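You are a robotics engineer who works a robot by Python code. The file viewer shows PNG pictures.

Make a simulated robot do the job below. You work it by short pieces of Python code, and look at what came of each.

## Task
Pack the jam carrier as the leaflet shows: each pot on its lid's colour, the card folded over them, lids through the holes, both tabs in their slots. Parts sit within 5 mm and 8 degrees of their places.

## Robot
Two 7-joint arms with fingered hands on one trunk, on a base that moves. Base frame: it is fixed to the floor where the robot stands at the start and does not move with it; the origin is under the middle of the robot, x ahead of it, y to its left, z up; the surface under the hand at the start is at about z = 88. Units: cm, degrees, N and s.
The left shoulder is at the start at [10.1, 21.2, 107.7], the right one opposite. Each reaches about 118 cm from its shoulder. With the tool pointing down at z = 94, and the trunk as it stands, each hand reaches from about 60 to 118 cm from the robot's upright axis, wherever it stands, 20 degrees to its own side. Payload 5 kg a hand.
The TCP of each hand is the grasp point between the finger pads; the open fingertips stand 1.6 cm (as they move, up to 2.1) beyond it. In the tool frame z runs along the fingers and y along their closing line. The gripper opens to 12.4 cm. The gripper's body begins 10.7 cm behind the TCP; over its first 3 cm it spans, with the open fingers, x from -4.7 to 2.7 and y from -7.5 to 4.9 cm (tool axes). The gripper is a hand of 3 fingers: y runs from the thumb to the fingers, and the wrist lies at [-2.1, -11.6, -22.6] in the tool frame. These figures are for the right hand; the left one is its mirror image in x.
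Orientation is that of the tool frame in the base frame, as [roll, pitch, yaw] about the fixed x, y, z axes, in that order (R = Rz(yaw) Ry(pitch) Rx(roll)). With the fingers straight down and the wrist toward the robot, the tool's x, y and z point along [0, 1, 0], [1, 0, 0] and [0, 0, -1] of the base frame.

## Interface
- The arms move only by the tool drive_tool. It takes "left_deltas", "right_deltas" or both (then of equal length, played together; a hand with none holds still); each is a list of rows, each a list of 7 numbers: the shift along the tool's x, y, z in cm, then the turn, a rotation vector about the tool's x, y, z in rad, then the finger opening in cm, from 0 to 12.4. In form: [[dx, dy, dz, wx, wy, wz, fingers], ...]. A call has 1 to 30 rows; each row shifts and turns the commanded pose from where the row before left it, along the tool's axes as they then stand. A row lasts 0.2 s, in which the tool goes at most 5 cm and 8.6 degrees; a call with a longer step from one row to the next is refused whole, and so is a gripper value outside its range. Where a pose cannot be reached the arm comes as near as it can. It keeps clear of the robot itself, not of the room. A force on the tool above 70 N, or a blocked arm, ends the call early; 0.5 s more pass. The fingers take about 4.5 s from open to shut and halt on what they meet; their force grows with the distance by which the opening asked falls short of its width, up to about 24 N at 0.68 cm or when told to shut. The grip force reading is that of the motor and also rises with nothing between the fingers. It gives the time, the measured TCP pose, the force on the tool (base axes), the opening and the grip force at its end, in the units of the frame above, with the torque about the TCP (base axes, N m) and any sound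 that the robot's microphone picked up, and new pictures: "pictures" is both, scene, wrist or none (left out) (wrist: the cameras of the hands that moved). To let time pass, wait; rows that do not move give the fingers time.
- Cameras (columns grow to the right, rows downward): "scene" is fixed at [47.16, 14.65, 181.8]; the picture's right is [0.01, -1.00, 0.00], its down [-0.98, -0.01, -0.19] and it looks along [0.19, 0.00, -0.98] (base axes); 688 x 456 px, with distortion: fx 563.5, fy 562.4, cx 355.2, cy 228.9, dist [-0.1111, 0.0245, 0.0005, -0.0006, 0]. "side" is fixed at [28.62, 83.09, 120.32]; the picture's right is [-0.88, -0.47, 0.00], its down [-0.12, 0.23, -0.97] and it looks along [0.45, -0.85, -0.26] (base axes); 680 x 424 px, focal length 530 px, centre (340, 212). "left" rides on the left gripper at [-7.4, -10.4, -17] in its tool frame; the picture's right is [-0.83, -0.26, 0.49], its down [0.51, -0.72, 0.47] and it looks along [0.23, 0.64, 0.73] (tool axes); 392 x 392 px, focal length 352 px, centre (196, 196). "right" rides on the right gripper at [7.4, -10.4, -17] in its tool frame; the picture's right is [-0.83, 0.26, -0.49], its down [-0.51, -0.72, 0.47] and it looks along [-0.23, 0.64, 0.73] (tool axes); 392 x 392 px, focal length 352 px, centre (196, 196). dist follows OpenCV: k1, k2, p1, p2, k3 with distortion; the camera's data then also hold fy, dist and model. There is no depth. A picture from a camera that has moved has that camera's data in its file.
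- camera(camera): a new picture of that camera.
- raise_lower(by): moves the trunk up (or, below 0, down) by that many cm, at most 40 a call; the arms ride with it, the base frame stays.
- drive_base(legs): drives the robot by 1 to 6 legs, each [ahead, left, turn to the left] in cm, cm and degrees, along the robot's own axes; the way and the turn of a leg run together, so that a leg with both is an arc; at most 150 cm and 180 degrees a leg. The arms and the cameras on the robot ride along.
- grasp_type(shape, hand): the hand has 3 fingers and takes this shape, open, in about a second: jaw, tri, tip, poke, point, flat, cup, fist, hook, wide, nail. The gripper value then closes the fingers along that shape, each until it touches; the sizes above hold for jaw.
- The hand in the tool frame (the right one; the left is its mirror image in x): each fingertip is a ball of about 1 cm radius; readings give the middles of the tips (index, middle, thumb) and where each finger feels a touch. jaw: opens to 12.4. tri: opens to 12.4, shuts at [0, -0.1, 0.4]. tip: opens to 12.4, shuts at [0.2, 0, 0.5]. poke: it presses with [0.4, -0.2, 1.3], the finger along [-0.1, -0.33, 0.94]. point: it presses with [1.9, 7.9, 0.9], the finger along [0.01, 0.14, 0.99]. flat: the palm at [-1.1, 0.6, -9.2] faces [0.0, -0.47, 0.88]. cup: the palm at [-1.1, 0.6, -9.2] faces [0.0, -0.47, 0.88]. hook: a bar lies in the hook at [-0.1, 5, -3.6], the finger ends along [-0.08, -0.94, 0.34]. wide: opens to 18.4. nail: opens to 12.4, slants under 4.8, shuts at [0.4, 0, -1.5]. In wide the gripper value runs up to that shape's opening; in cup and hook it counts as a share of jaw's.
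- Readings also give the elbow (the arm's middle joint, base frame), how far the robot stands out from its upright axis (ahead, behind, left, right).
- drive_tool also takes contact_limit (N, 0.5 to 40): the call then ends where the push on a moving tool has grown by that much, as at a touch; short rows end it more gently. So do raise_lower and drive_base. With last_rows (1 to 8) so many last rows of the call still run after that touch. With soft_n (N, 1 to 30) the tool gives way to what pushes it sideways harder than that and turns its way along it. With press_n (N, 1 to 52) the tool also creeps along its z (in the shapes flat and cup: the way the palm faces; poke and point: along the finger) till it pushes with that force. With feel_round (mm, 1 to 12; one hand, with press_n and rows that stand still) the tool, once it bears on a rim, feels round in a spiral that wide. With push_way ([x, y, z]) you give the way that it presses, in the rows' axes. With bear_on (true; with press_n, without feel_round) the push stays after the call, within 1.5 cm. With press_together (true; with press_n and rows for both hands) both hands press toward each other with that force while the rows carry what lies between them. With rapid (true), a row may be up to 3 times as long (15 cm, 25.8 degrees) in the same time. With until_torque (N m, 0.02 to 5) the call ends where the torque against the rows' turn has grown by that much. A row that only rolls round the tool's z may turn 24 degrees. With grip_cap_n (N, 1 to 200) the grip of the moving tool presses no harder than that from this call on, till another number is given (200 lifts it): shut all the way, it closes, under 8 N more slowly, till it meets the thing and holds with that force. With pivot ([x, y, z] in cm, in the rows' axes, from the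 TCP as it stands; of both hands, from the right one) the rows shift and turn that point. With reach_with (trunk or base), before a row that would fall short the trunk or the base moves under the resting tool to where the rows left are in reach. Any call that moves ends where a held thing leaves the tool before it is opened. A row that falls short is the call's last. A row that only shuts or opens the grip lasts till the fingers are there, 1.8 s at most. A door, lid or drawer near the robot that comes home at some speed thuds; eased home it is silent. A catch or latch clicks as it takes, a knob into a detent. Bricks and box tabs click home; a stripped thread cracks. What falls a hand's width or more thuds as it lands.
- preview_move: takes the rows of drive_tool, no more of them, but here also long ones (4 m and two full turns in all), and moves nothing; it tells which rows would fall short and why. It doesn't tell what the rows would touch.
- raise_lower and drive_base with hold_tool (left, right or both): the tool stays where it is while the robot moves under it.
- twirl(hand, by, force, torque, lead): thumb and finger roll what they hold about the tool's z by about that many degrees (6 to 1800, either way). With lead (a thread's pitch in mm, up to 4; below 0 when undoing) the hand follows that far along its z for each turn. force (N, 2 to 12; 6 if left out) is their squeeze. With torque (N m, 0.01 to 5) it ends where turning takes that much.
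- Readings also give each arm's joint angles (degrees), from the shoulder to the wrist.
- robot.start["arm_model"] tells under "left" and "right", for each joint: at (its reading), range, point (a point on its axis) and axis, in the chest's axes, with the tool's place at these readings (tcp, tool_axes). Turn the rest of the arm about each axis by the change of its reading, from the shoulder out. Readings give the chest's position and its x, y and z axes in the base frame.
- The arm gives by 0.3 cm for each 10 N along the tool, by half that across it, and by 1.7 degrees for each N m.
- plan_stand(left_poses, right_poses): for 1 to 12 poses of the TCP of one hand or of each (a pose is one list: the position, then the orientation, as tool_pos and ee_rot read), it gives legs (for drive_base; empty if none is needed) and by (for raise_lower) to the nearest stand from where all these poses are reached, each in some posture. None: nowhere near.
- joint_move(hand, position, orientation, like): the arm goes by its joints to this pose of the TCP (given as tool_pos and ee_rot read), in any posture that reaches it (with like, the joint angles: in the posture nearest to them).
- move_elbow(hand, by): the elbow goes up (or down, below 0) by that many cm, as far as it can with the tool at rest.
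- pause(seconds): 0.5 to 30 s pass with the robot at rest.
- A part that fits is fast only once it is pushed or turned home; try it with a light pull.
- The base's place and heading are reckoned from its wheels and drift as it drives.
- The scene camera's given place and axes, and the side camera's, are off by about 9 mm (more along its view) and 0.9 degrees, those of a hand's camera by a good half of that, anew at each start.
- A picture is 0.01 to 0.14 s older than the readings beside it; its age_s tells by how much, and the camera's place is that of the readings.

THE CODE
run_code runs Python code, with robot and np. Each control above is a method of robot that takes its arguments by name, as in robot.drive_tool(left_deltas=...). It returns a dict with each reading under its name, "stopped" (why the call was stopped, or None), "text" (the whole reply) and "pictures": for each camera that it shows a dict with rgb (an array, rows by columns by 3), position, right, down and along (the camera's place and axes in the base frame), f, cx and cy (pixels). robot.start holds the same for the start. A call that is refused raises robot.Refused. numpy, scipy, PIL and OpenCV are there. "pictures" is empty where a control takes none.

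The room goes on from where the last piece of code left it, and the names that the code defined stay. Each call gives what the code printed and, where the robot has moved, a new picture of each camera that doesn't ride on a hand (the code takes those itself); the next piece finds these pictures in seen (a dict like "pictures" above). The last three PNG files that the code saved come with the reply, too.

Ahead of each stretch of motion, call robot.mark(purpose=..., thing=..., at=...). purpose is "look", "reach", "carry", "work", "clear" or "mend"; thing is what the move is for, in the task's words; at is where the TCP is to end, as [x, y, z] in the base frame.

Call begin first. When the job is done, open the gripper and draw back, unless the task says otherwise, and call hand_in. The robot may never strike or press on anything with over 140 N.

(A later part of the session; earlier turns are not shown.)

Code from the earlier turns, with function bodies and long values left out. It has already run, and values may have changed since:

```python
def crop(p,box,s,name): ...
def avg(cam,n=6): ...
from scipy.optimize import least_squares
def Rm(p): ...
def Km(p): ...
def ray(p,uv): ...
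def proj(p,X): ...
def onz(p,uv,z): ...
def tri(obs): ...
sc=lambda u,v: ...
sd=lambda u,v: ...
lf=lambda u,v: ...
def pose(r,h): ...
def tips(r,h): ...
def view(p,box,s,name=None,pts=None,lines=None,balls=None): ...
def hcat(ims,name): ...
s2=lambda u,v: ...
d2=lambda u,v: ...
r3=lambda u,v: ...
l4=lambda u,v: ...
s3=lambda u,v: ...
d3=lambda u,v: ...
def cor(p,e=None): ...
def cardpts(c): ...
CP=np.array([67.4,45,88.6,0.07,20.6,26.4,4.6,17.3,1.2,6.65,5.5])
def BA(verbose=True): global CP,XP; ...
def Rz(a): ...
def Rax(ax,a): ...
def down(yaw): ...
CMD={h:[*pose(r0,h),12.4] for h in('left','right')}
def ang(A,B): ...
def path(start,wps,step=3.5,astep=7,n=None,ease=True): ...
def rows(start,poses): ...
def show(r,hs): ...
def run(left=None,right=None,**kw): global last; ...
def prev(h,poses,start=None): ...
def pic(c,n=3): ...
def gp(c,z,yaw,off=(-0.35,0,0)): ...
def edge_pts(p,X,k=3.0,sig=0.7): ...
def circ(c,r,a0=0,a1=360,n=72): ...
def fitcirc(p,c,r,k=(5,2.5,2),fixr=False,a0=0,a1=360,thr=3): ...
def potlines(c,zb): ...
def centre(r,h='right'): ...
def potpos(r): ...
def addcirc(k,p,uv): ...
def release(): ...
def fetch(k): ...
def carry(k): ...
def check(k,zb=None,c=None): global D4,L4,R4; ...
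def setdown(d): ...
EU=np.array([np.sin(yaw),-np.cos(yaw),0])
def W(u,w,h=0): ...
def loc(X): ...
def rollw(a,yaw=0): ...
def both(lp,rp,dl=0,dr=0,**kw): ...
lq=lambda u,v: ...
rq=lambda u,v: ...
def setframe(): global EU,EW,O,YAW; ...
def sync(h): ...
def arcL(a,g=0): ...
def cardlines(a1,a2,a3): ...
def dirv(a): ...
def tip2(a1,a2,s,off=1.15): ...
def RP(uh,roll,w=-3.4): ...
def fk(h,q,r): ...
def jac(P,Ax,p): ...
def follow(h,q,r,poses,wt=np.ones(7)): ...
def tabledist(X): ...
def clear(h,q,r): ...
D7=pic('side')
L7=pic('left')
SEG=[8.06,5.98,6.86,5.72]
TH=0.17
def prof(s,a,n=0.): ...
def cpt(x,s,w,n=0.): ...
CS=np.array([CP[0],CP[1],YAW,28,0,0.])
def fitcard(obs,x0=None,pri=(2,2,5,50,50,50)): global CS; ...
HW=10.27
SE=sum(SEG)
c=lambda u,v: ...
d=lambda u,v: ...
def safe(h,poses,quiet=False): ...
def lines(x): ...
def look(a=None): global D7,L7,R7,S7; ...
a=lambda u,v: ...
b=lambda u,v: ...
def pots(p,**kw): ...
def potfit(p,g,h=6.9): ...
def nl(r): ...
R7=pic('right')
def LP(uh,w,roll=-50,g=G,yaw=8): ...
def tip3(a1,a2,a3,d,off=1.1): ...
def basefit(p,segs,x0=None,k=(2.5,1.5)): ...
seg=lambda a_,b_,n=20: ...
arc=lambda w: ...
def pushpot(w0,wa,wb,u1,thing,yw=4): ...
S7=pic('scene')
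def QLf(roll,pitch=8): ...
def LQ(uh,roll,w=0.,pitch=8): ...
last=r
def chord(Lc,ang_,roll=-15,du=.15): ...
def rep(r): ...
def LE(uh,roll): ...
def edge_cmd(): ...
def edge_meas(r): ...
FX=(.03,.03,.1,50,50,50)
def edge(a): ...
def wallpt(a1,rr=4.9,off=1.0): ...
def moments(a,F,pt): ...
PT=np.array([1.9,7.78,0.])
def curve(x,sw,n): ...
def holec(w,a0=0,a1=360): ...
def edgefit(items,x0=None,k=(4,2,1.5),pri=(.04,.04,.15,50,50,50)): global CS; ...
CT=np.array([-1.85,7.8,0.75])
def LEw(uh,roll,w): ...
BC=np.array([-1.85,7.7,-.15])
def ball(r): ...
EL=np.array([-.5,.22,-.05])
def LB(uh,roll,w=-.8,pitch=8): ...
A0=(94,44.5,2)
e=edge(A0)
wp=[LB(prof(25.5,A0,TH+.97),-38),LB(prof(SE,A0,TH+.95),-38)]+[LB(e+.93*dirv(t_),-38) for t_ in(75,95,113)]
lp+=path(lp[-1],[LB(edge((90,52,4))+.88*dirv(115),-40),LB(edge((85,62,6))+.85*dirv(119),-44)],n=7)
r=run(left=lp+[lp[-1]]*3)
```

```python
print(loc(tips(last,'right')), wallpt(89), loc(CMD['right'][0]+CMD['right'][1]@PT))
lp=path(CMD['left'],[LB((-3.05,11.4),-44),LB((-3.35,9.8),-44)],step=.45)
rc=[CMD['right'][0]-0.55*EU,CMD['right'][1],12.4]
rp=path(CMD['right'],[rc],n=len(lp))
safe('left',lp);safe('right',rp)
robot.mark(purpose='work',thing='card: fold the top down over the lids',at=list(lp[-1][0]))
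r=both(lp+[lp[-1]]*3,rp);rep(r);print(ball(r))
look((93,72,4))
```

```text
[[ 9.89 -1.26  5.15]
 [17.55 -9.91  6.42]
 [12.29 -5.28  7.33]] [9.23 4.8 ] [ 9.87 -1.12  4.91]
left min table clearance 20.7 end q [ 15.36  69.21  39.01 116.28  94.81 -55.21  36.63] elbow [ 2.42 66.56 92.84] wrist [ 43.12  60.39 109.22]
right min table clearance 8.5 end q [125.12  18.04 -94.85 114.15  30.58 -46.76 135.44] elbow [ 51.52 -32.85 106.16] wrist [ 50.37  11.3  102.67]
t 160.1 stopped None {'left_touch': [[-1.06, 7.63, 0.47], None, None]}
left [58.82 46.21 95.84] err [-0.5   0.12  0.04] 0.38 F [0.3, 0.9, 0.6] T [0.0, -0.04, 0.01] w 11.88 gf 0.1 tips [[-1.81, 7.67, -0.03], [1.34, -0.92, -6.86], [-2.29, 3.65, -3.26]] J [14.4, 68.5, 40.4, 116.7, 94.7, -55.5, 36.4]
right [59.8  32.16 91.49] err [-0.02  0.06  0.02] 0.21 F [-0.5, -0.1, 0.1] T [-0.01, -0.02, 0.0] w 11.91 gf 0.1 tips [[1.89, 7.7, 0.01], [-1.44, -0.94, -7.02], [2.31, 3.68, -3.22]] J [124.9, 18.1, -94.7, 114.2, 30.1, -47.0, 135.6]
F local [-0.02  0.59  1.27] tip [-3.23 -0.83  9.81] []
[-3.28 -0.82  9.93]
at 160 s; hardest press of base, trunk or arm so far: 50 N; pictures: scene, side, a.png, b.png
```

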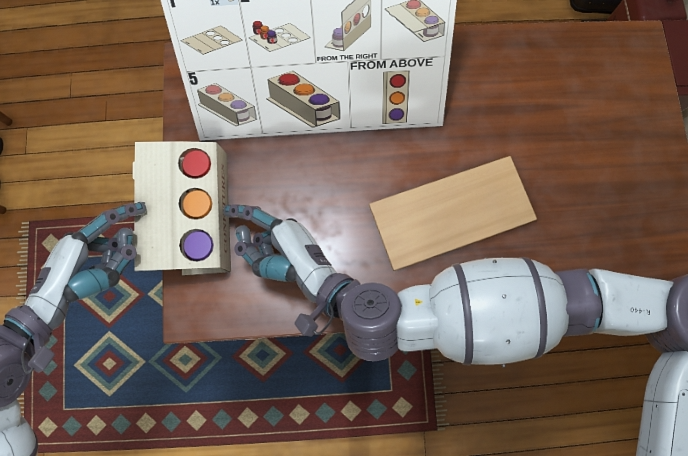

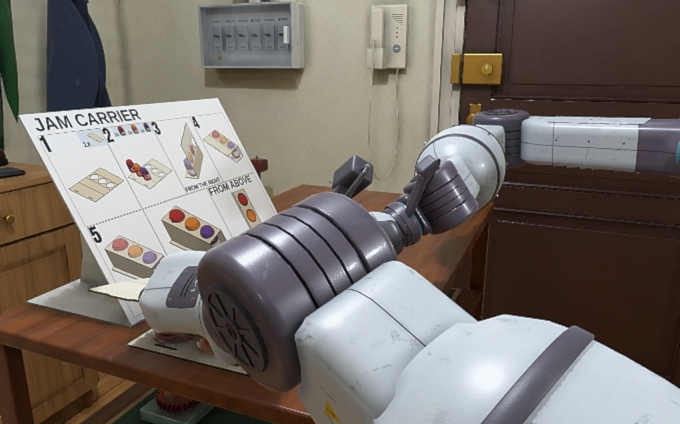

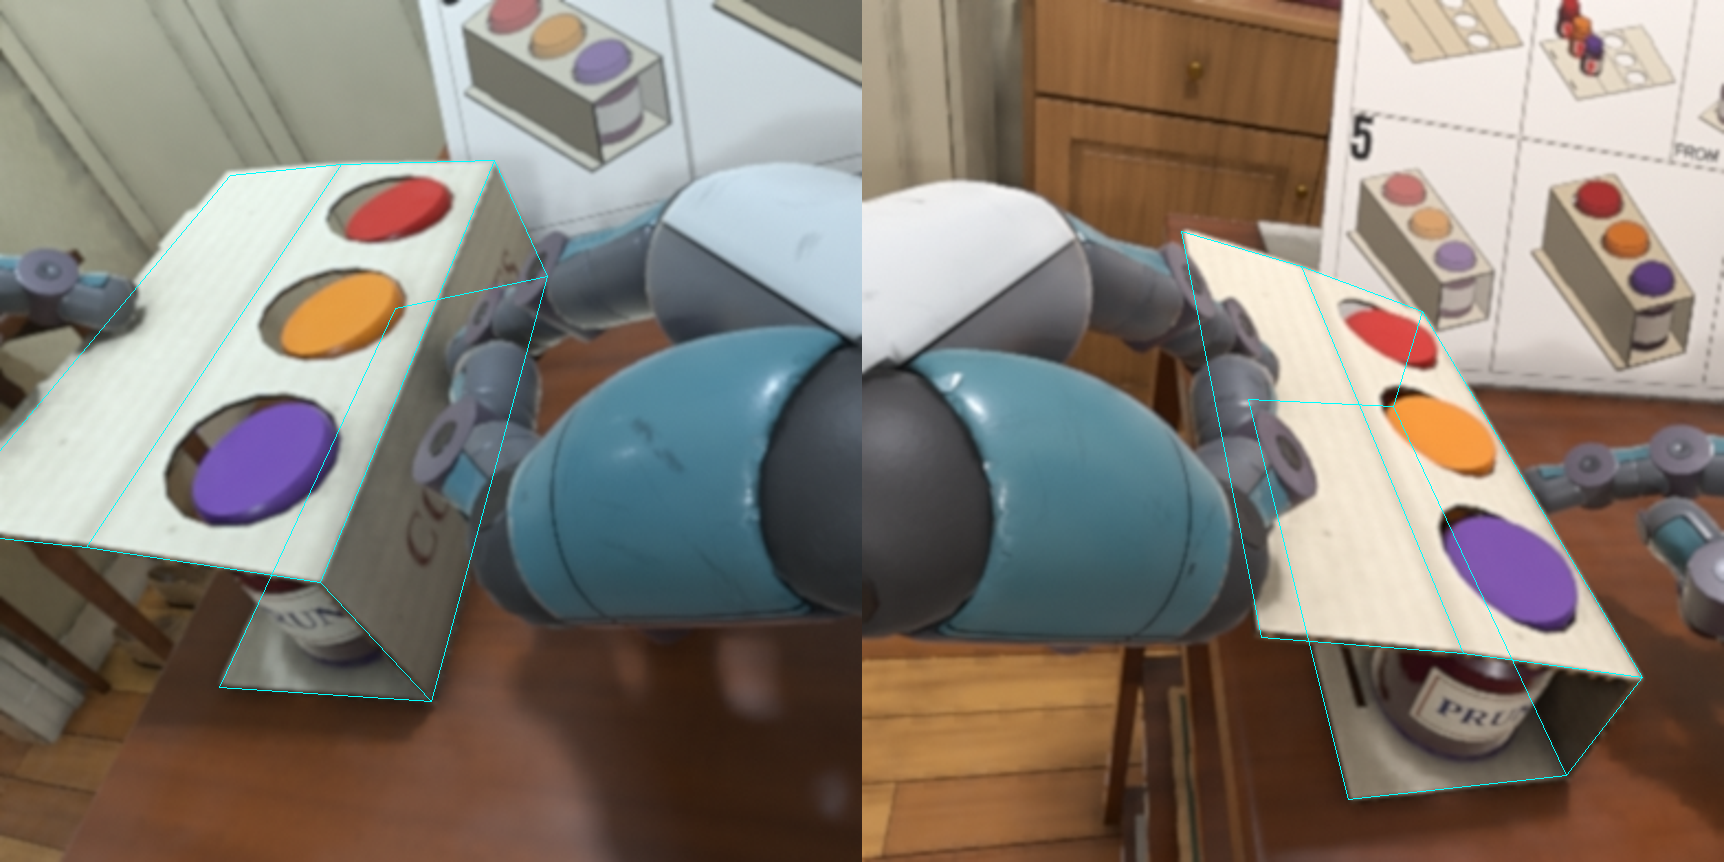

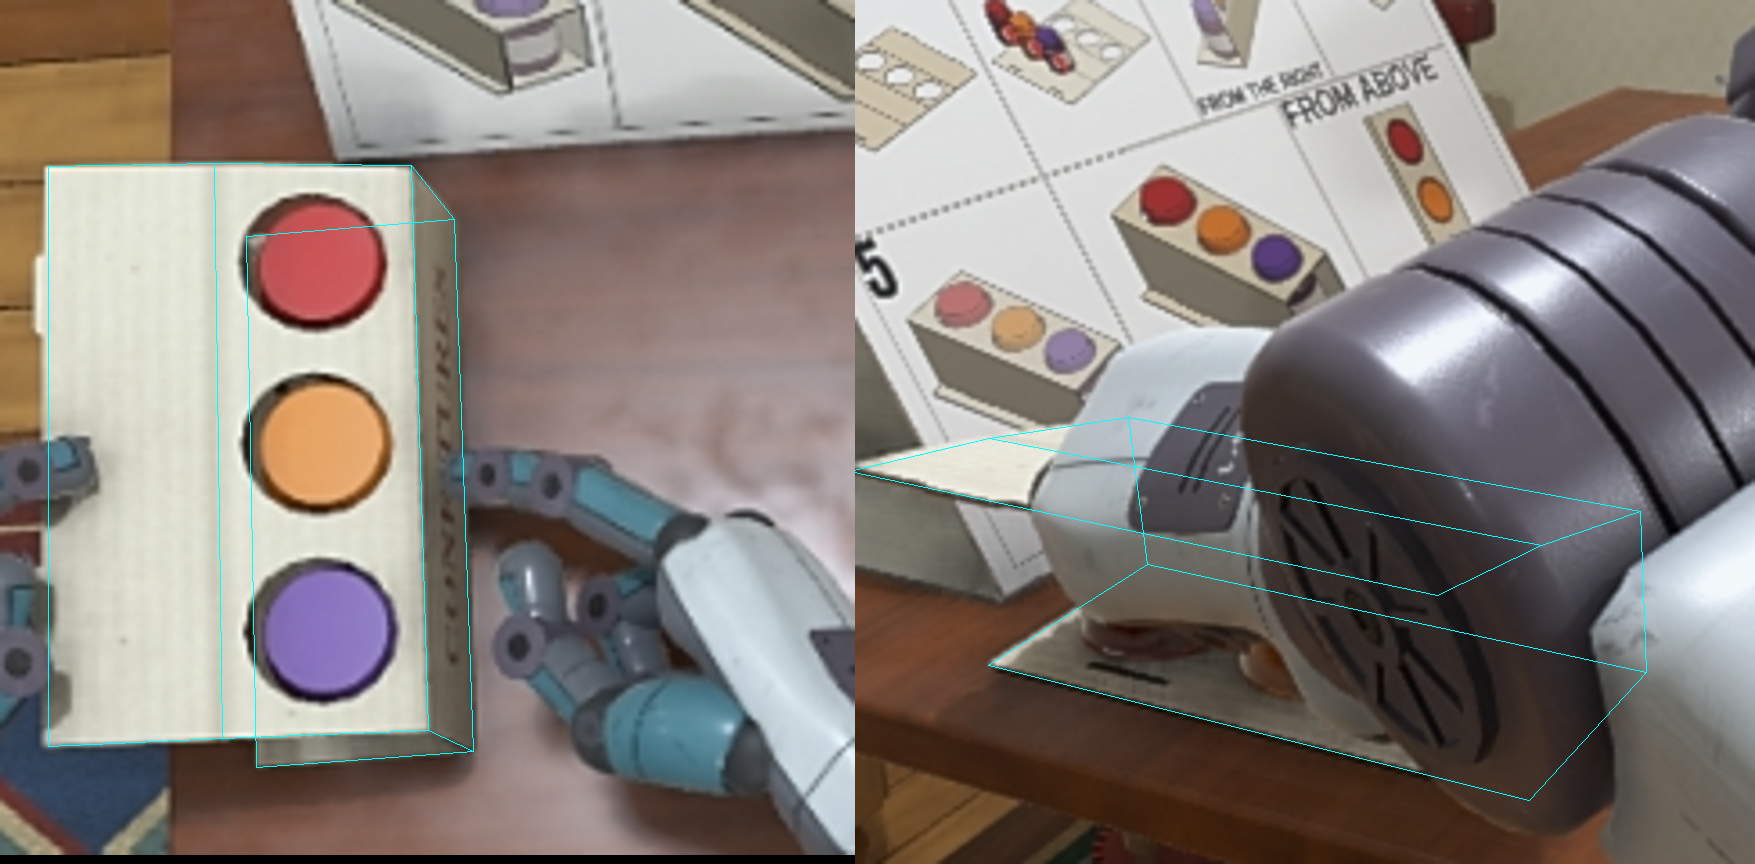

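```python
S3=8.06+5.98+6.86
def fp(a,dd=4.4): return prof(S3+dd,a,TH+1.0)
print(fp((93,72,4)),loc(tips(last,'left')))
wps=[fp((93,80,4),4.6),fp((93,88,5),4.5),fp((92.5,96,6),4.4)]
print(wps)
lp=path(CMD['left'],[LB(q,-44) for q in wps],step=.55)
safe('left',lp)
robot.mark(purpose='work',thing='card: fold the top down over the lids',at=list(lp[-1][0]))
r=run(left=lp+[lp[-1]]*3);rep(r);print(ball(r))
look((92.5,96,6))
```

```text
[-2.99  9.57] [[ -3.23  -0.83   9.81]
 [ -9.32 -10.32  11.58]
 [ -4.7   -5.28  12.02]]
[array([-3.6 ,  8.05]), array([-3.7 ,  6.38]), array([-3.52,  4.82])]
left min table clearance 17.4 end q [ 13.35  66.67  36.16 115.96  93.35 -51.87  33.27] elbow [ 1.16 65.8  91.  ] wrist [ 43.1   60.56 104.25]
t 163.0 stopped None {'left_touch': [[-1.47, 7.59, 0.65], None, None]}
left [58.8  46.4  90.91] err [-0.5   0.14  0.08] 0.45 F [0.0, 1.2, 0.7] T [0.0, -0.07, 0.04] w 0.02 gf 0.1 tips [[-1.82, 7.61, 0.0], [1.34, -0.92, -6.86], [-2.29, 3.65, -3.26]] J [13.3, 65.5, 37.2, 116.5, 92.8, -52.9, 33.3]
F local [-0.34  0.44  1.1 ] tip [-3.4  -0.89  4.86] []
[-3.49 -0.82  5.  ]
at 163 s; hardest press of base, trunk or arm so far: 50 N; pictures: scene, side, a.png, b.png
```

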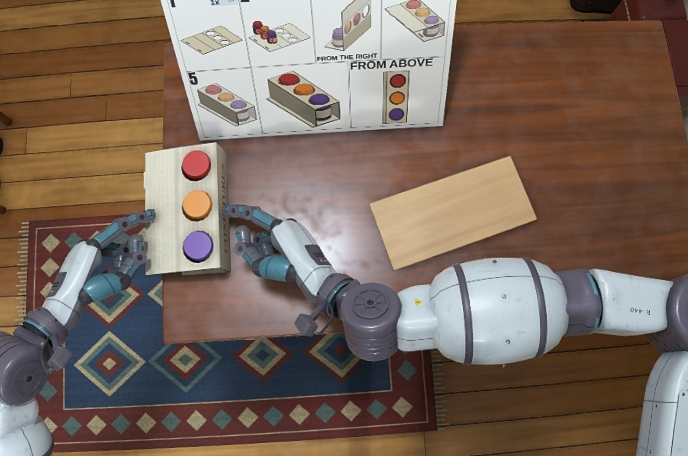

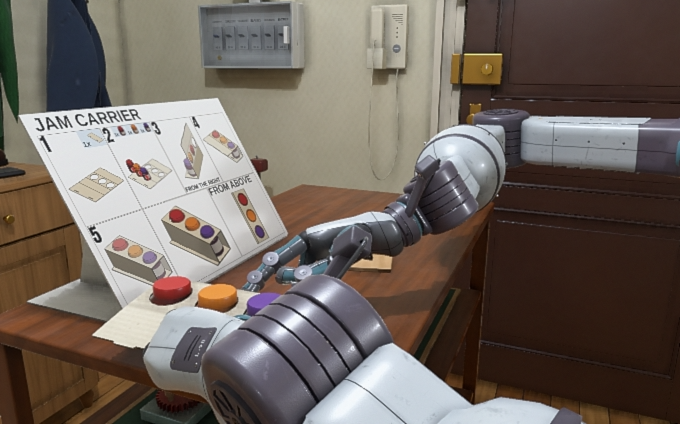

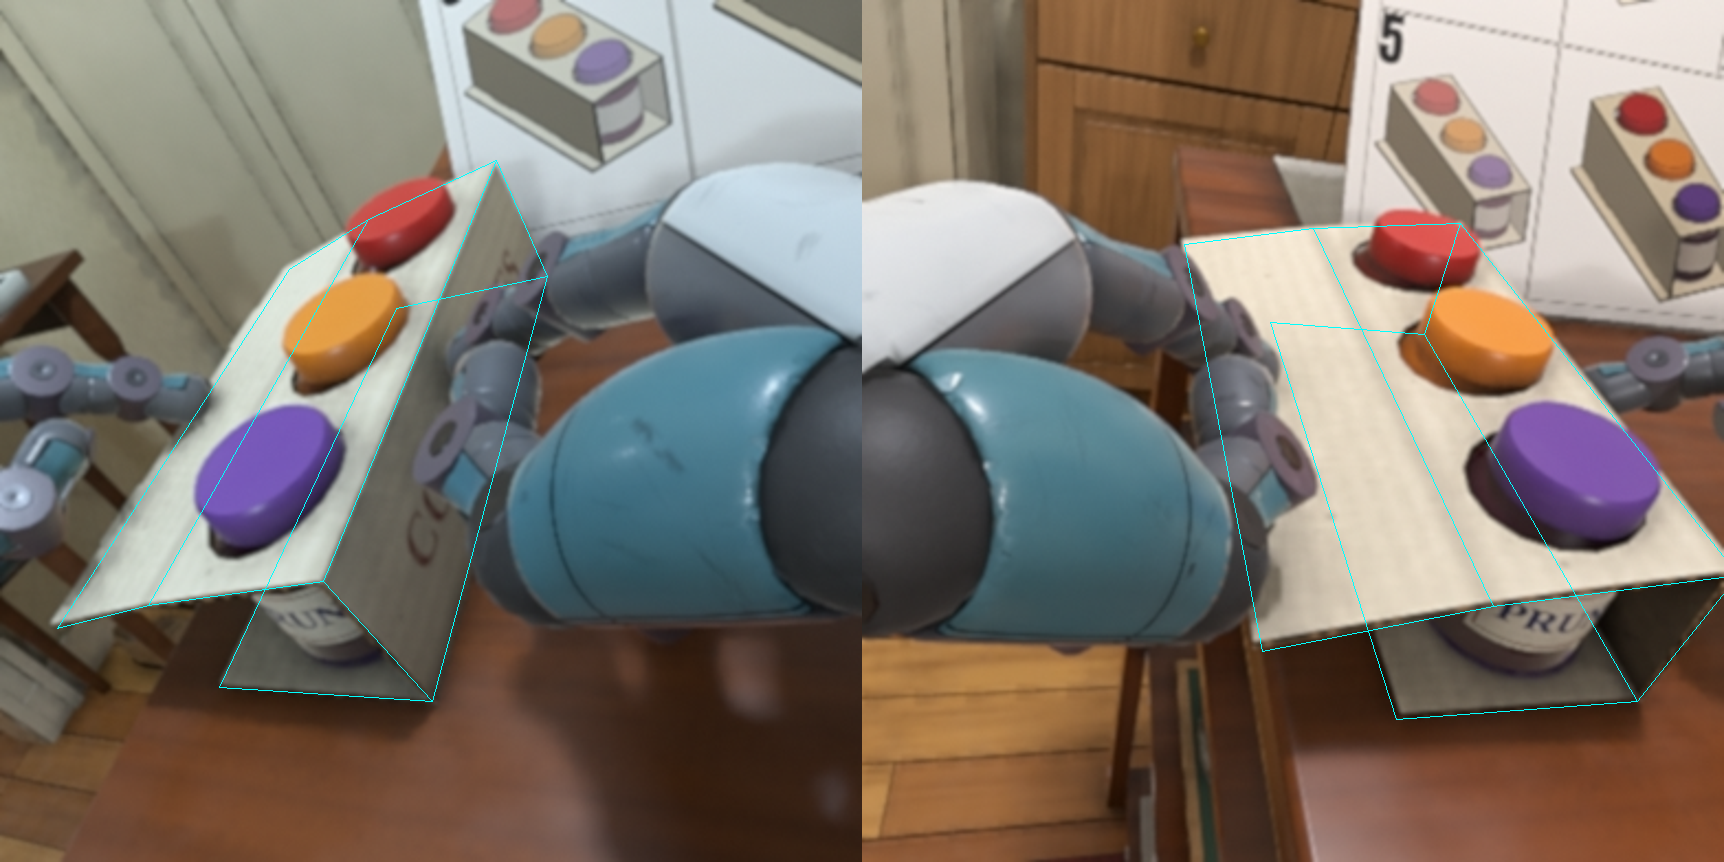

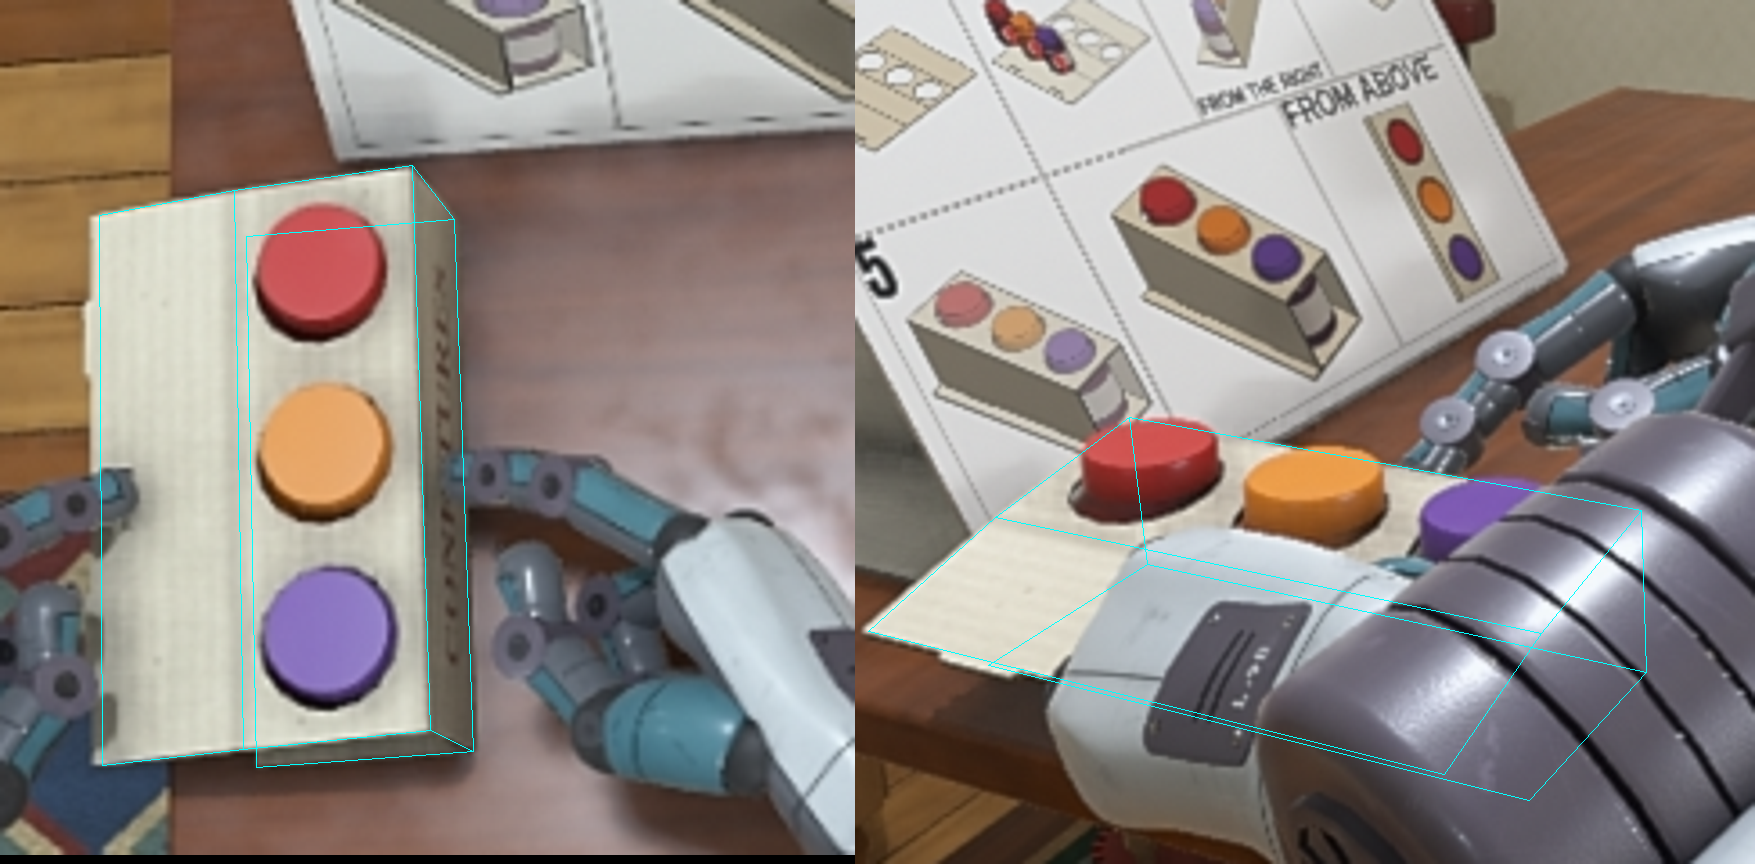

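```python
wps=[fp((94,98,10),4.3),fp((93.5,98.5,18),4.15),fp((93,99,26),4.0)]
print(wps,edge((93,99,26)))
lp=path(CMD['left'],[LB(wps[0],-44,pitch=7),LB(wps[1],-43,pitch=6),LB(wps[2],-42,pitch=4)],step=.4)
safe('left',lp)
robot.mark(purpose='work',thing='card: fold the end panel down',at=list(lp[-1][0]))
r=run(left=lp+[lp[-1]]*3,contact_limit=9);rep(r);print(ball(r))
look((93,99,26))
```

```text
[array([-3.46,  3.85]), array([-3.15,  3.32]), array([-2.78,  2.85])] [-3.52  1.01]
left min table clearance 16.9 end q [ 14.28  68.92  33.38 114.38  95.27 -53.61  30.99] elbow [ 2.14 66.39 92.4 ] wrist [ 44.51  60.59 103.96]
t 165.1 stopped None {'left_touch': [[-1.7, 7.67, 0.8], None, None]}
left [58.81 46.34 89.43] err [-0.46  0.39  0.16] 1.03 F [-0.4, 2.2, 3.2] T [-0.1, -0.3, 0.13] w 0.02 gf 0.2 tips [[-1.81, 7.75, -0.01], [1.34, -0.92, -6.86], [-2.29, 3.65, -3.26]] J [13.7, 67.4, 35.0, 115.0, 94.7, -54.1, 30.6]
F local [-2.27 -0.57  4.43] tip [-2.94 -0.7   3.07] []
[-3.   -0.76  3.19]
at 165 s; hardest press of base, trunk or arm so far: 50 N; pictures: scene, side, a.png, b.png
```

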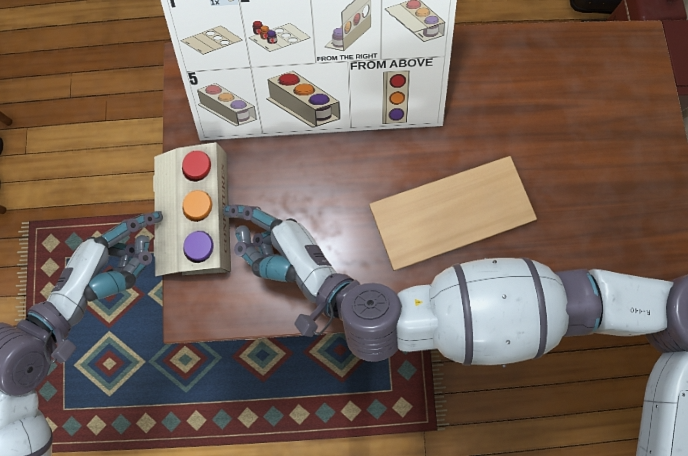

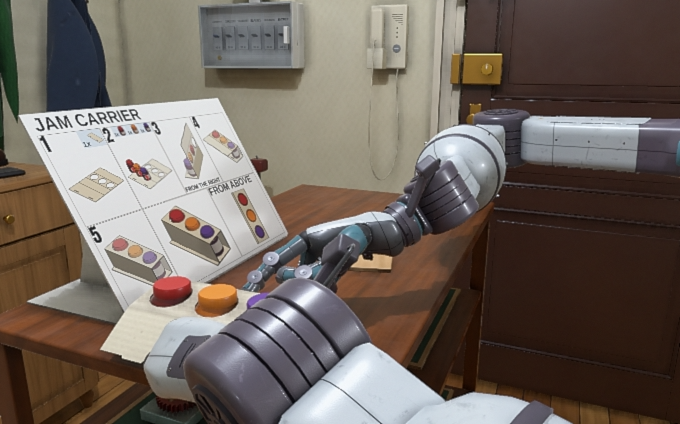

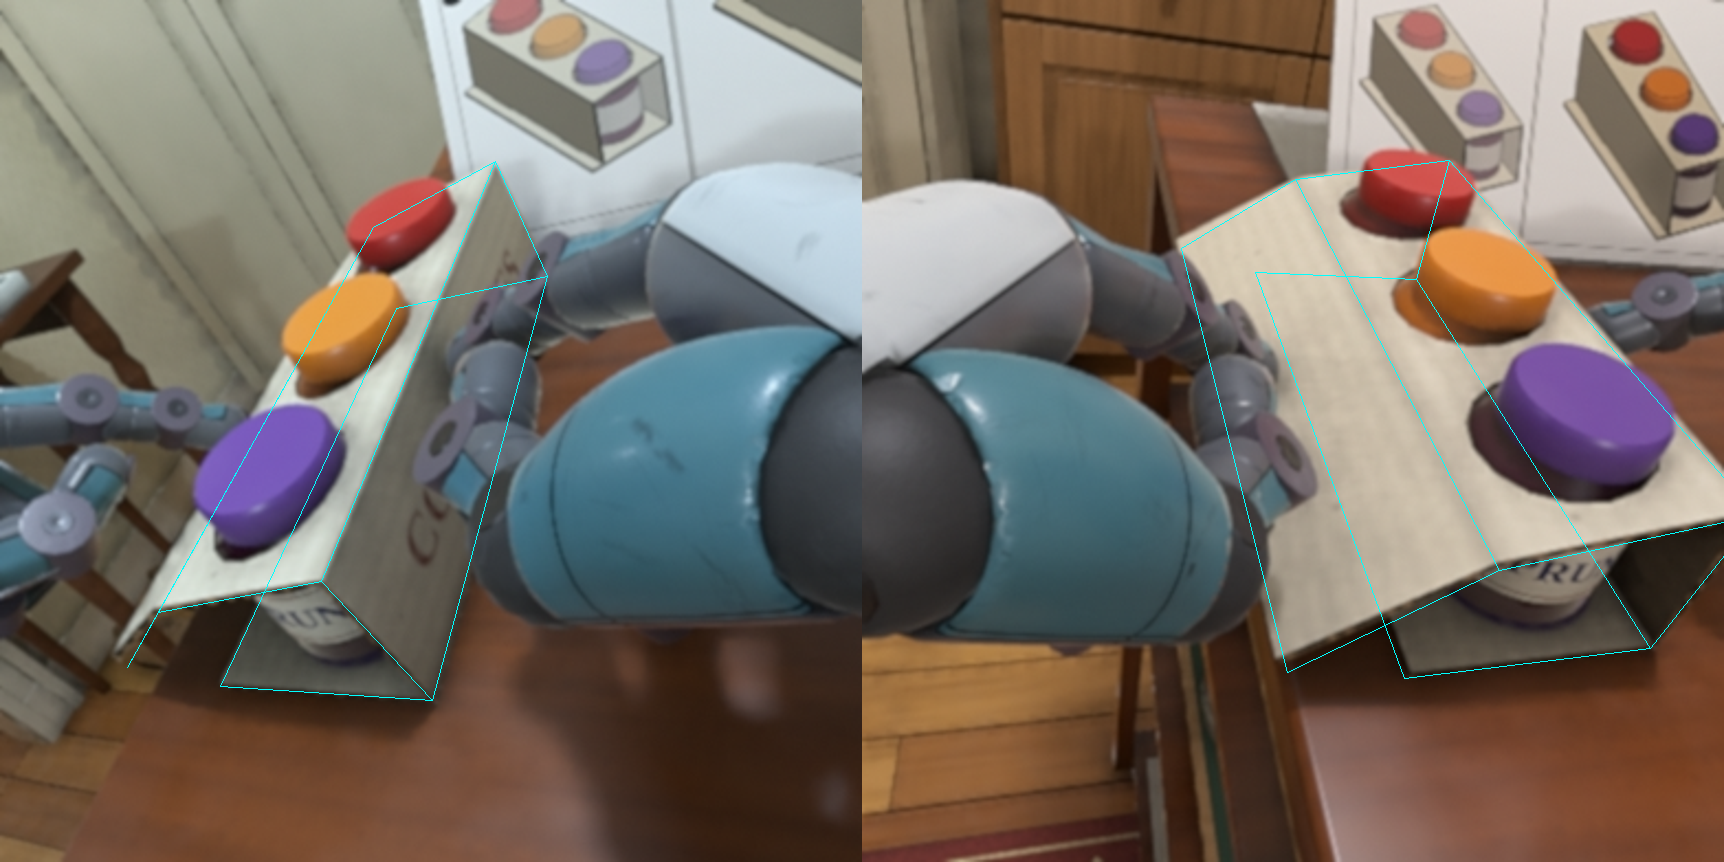

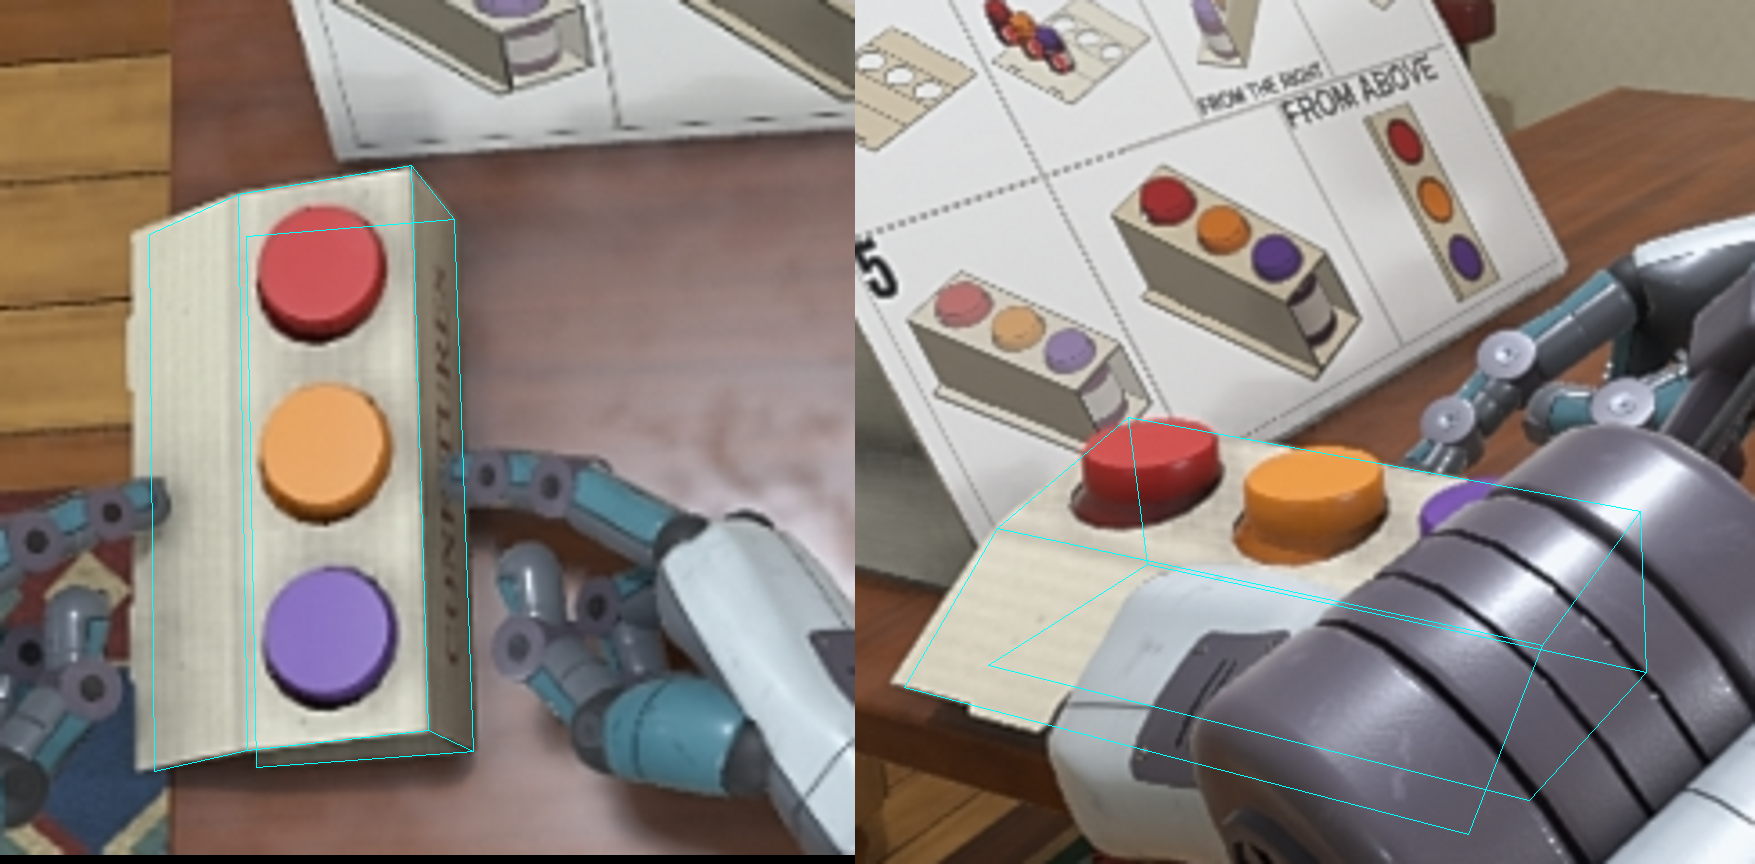

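```python
print(FX,SEG,SE,BC,CT,PT)
S1,S2=8.06,8.06+5.98
obs=[(S7,a(132,231),(SE,HW,TH)),(S7,a(136,771),(SE,-HW,TH)),(S7,a(235,194),(S3,HW,TH)),(S7,a(409,168),(S2,HW,TH)),
(L7,d(1176,241),(SE,HW,TH)),(L7,d(1279,658),(SE,-HW,TH)),(L7,d(1295,181),(S3,HW,TH)),(L7,d(1497,569),(S3,-HW,TH)),
(D7,b(892,682),(SE,HW,TH)),(D7,b(997,525),(S3,HW,TH)),(R7,c(117,647),(SE,-HW,TH)),(R7,c(155,610),(S3,-HW,TH)),(R7,c(320,581),(S2,-HW,TH))]
fitcard(obs,x0=np.r_[CS[:3],93,99,22],pri=FX)
print(fp(CS[3:],4.0),edge(CS[3:]),prof(S3,CS[3:],TH/2))
```

```text
(0.03, 0.03, 0.1, 50, 50, 50) [8.06, 5.98, 6.86, 5.72] 26.62 [-1.85  7.7  -0.15] [-1.85  7.8   0.75] [1.9  7.78 0.  ]
card [67.6  43.38  5.95 93.48 98.57 21.83] res [ 1.19  0.13  1.13 -0.22  0.4  -0.2   0.83 -0.57 -0.66 -0.49 -1.1   2.74 -0.02 -1.46 -0.1  -0.42  0.61 -0.31 -0.47  0.49 -1.34  6.03  0.23  0.12  1.24 -0.06]
[-2.94  3.12] [-3.81  1.33] [0.99 4.45]
at 165 s; hardest press of base, trunk or arm so far: 50 N; pictures: none, as the robot has not moved
```

```python
ln=[np.array([W(u,-12,-.17),W(u,25,-.17)]) for u in(-3.0,)]
hcat([view(cor(L7),(140,220,280,392),5,lines=ln),view(cor(S7),(140,110,200,290),4.8,lines=ln),view(cor(D7),(40,300,160,400),6,lines=ln)],'a.png')
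```

```text
at 165 s; hardest press of base, trunk or arm so far: 50 N; pictures: a.png
```

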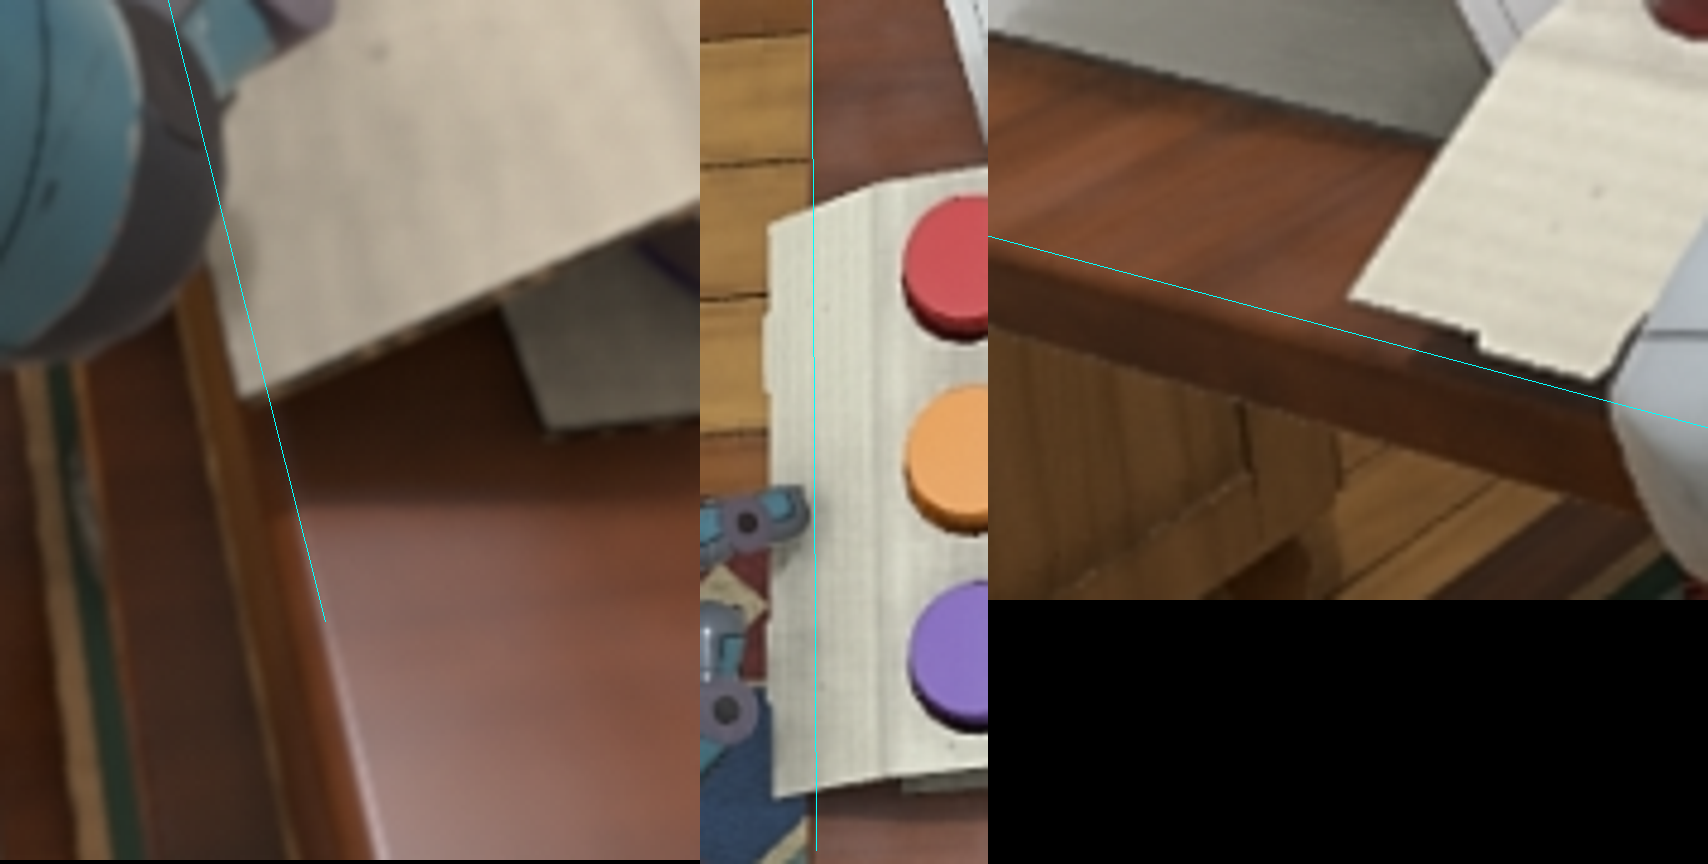

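```python
TL=0.28
def ik3(a1,ut,ht):
    s=least_squares(lambda x:prof(SE+TL,(a1,x[0],x[1]),0)-np.array([ut,ht]),[92,60]);return np.r_[a1,s.x]
A1=ik3(92.5,-2.6,-.17);A2=ik3(91,-1.7,-.17);print(A1,A2)
wps=[fp((93,98.3,33),3.8),fp(A1,3.65),fp(A2,3.5)]
print(wps)
lp=path(CMD['left'],[LB(wps[0],-42,pitch=3),LB(wps[1],-43,pitch=2),LB(wps[2],-45,pitch=0)],step=.3)
safe('left',lp)
for q in (lp[len(lp)//2],lp[-1]): print([loc(q[0]+EL+q[1]@np.array(t)) for t in last['left_tips']] if 'left_tips' in last else [k for k in last if 'left' in k])
robot.mark(purpose='work',thing='card: fold the end panel down',at=list(lp[-1][0]))
r=run(left=lp+[lp[-1]]*3,contact_limit=6);rep(r);print(ball(r),r['right_force'])
look(A2)
```

```text
[92.5  98.49 40.55] [91.   95.51 54.43]
[array([-2.46,  2.67]), array([-2.05,  2.4 ]), array([-1.51,  2.58])]
left min table clearance 16.9 end q [ 16.62  70.86  29.84 111.99 101.6  -54.36  28.72] elbow [ 3.31 66.82 93.54] wrist [ 46.03  61.14 103.77]
['left_tool_pos', 'left_ee_rot', 'left_force', 'left_mean force', 'left_torque', 'left_width', 'left_grasp_force', 'left_shape', 'left_fingertips', 'left_touch', 'left_joint angles', 'left_elbow', "left joints allow a turn about the tool's z of", 'trunk travel left (down, up)']
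['left_tool_pos', 'left_ee_rot', 'left_force', 'left_mean force', 'left_torque', 'left_width', 'left_grasp_force', 'left_shape', 'left_fingertips', 'left_touch', 'left_joint angles', 'left_elbow', "left joints allow a turn about the tool's z of", 'trunk travel left (down, up)']
t 166.9 stopped None {'left_touch': [[-2.0, 8.01, 0.82], None, None], 'right_touch': [[2.5, 8.51, 0.79], None, None]}
left [58.88 45.45 89.35] err [-0.49  0.47  0.01] 1.08 F [-1.2, 4.8, 1.4] T [-0.02, -0.14, 0.4] w 11.89 gf 0.0 tips [[-1.78, 7.67, 0.02], [1.34, -0.92, -6.86], [-2.29, 3.65, -3.26]] J [15.6, 69.4, 31.8, 112.7, 100.4, -55.0, 29.4]
F local [-5.04 -0.11  1.83] tip [-1.82 -0.78  2.54] []
[-1.89 -0.75  2.71] [0.0, -2.5, 0.5]
at 167 s; hardest press of base, trunk or arm so far: 50 N; pictures: scene, side, a.png, b.png
```

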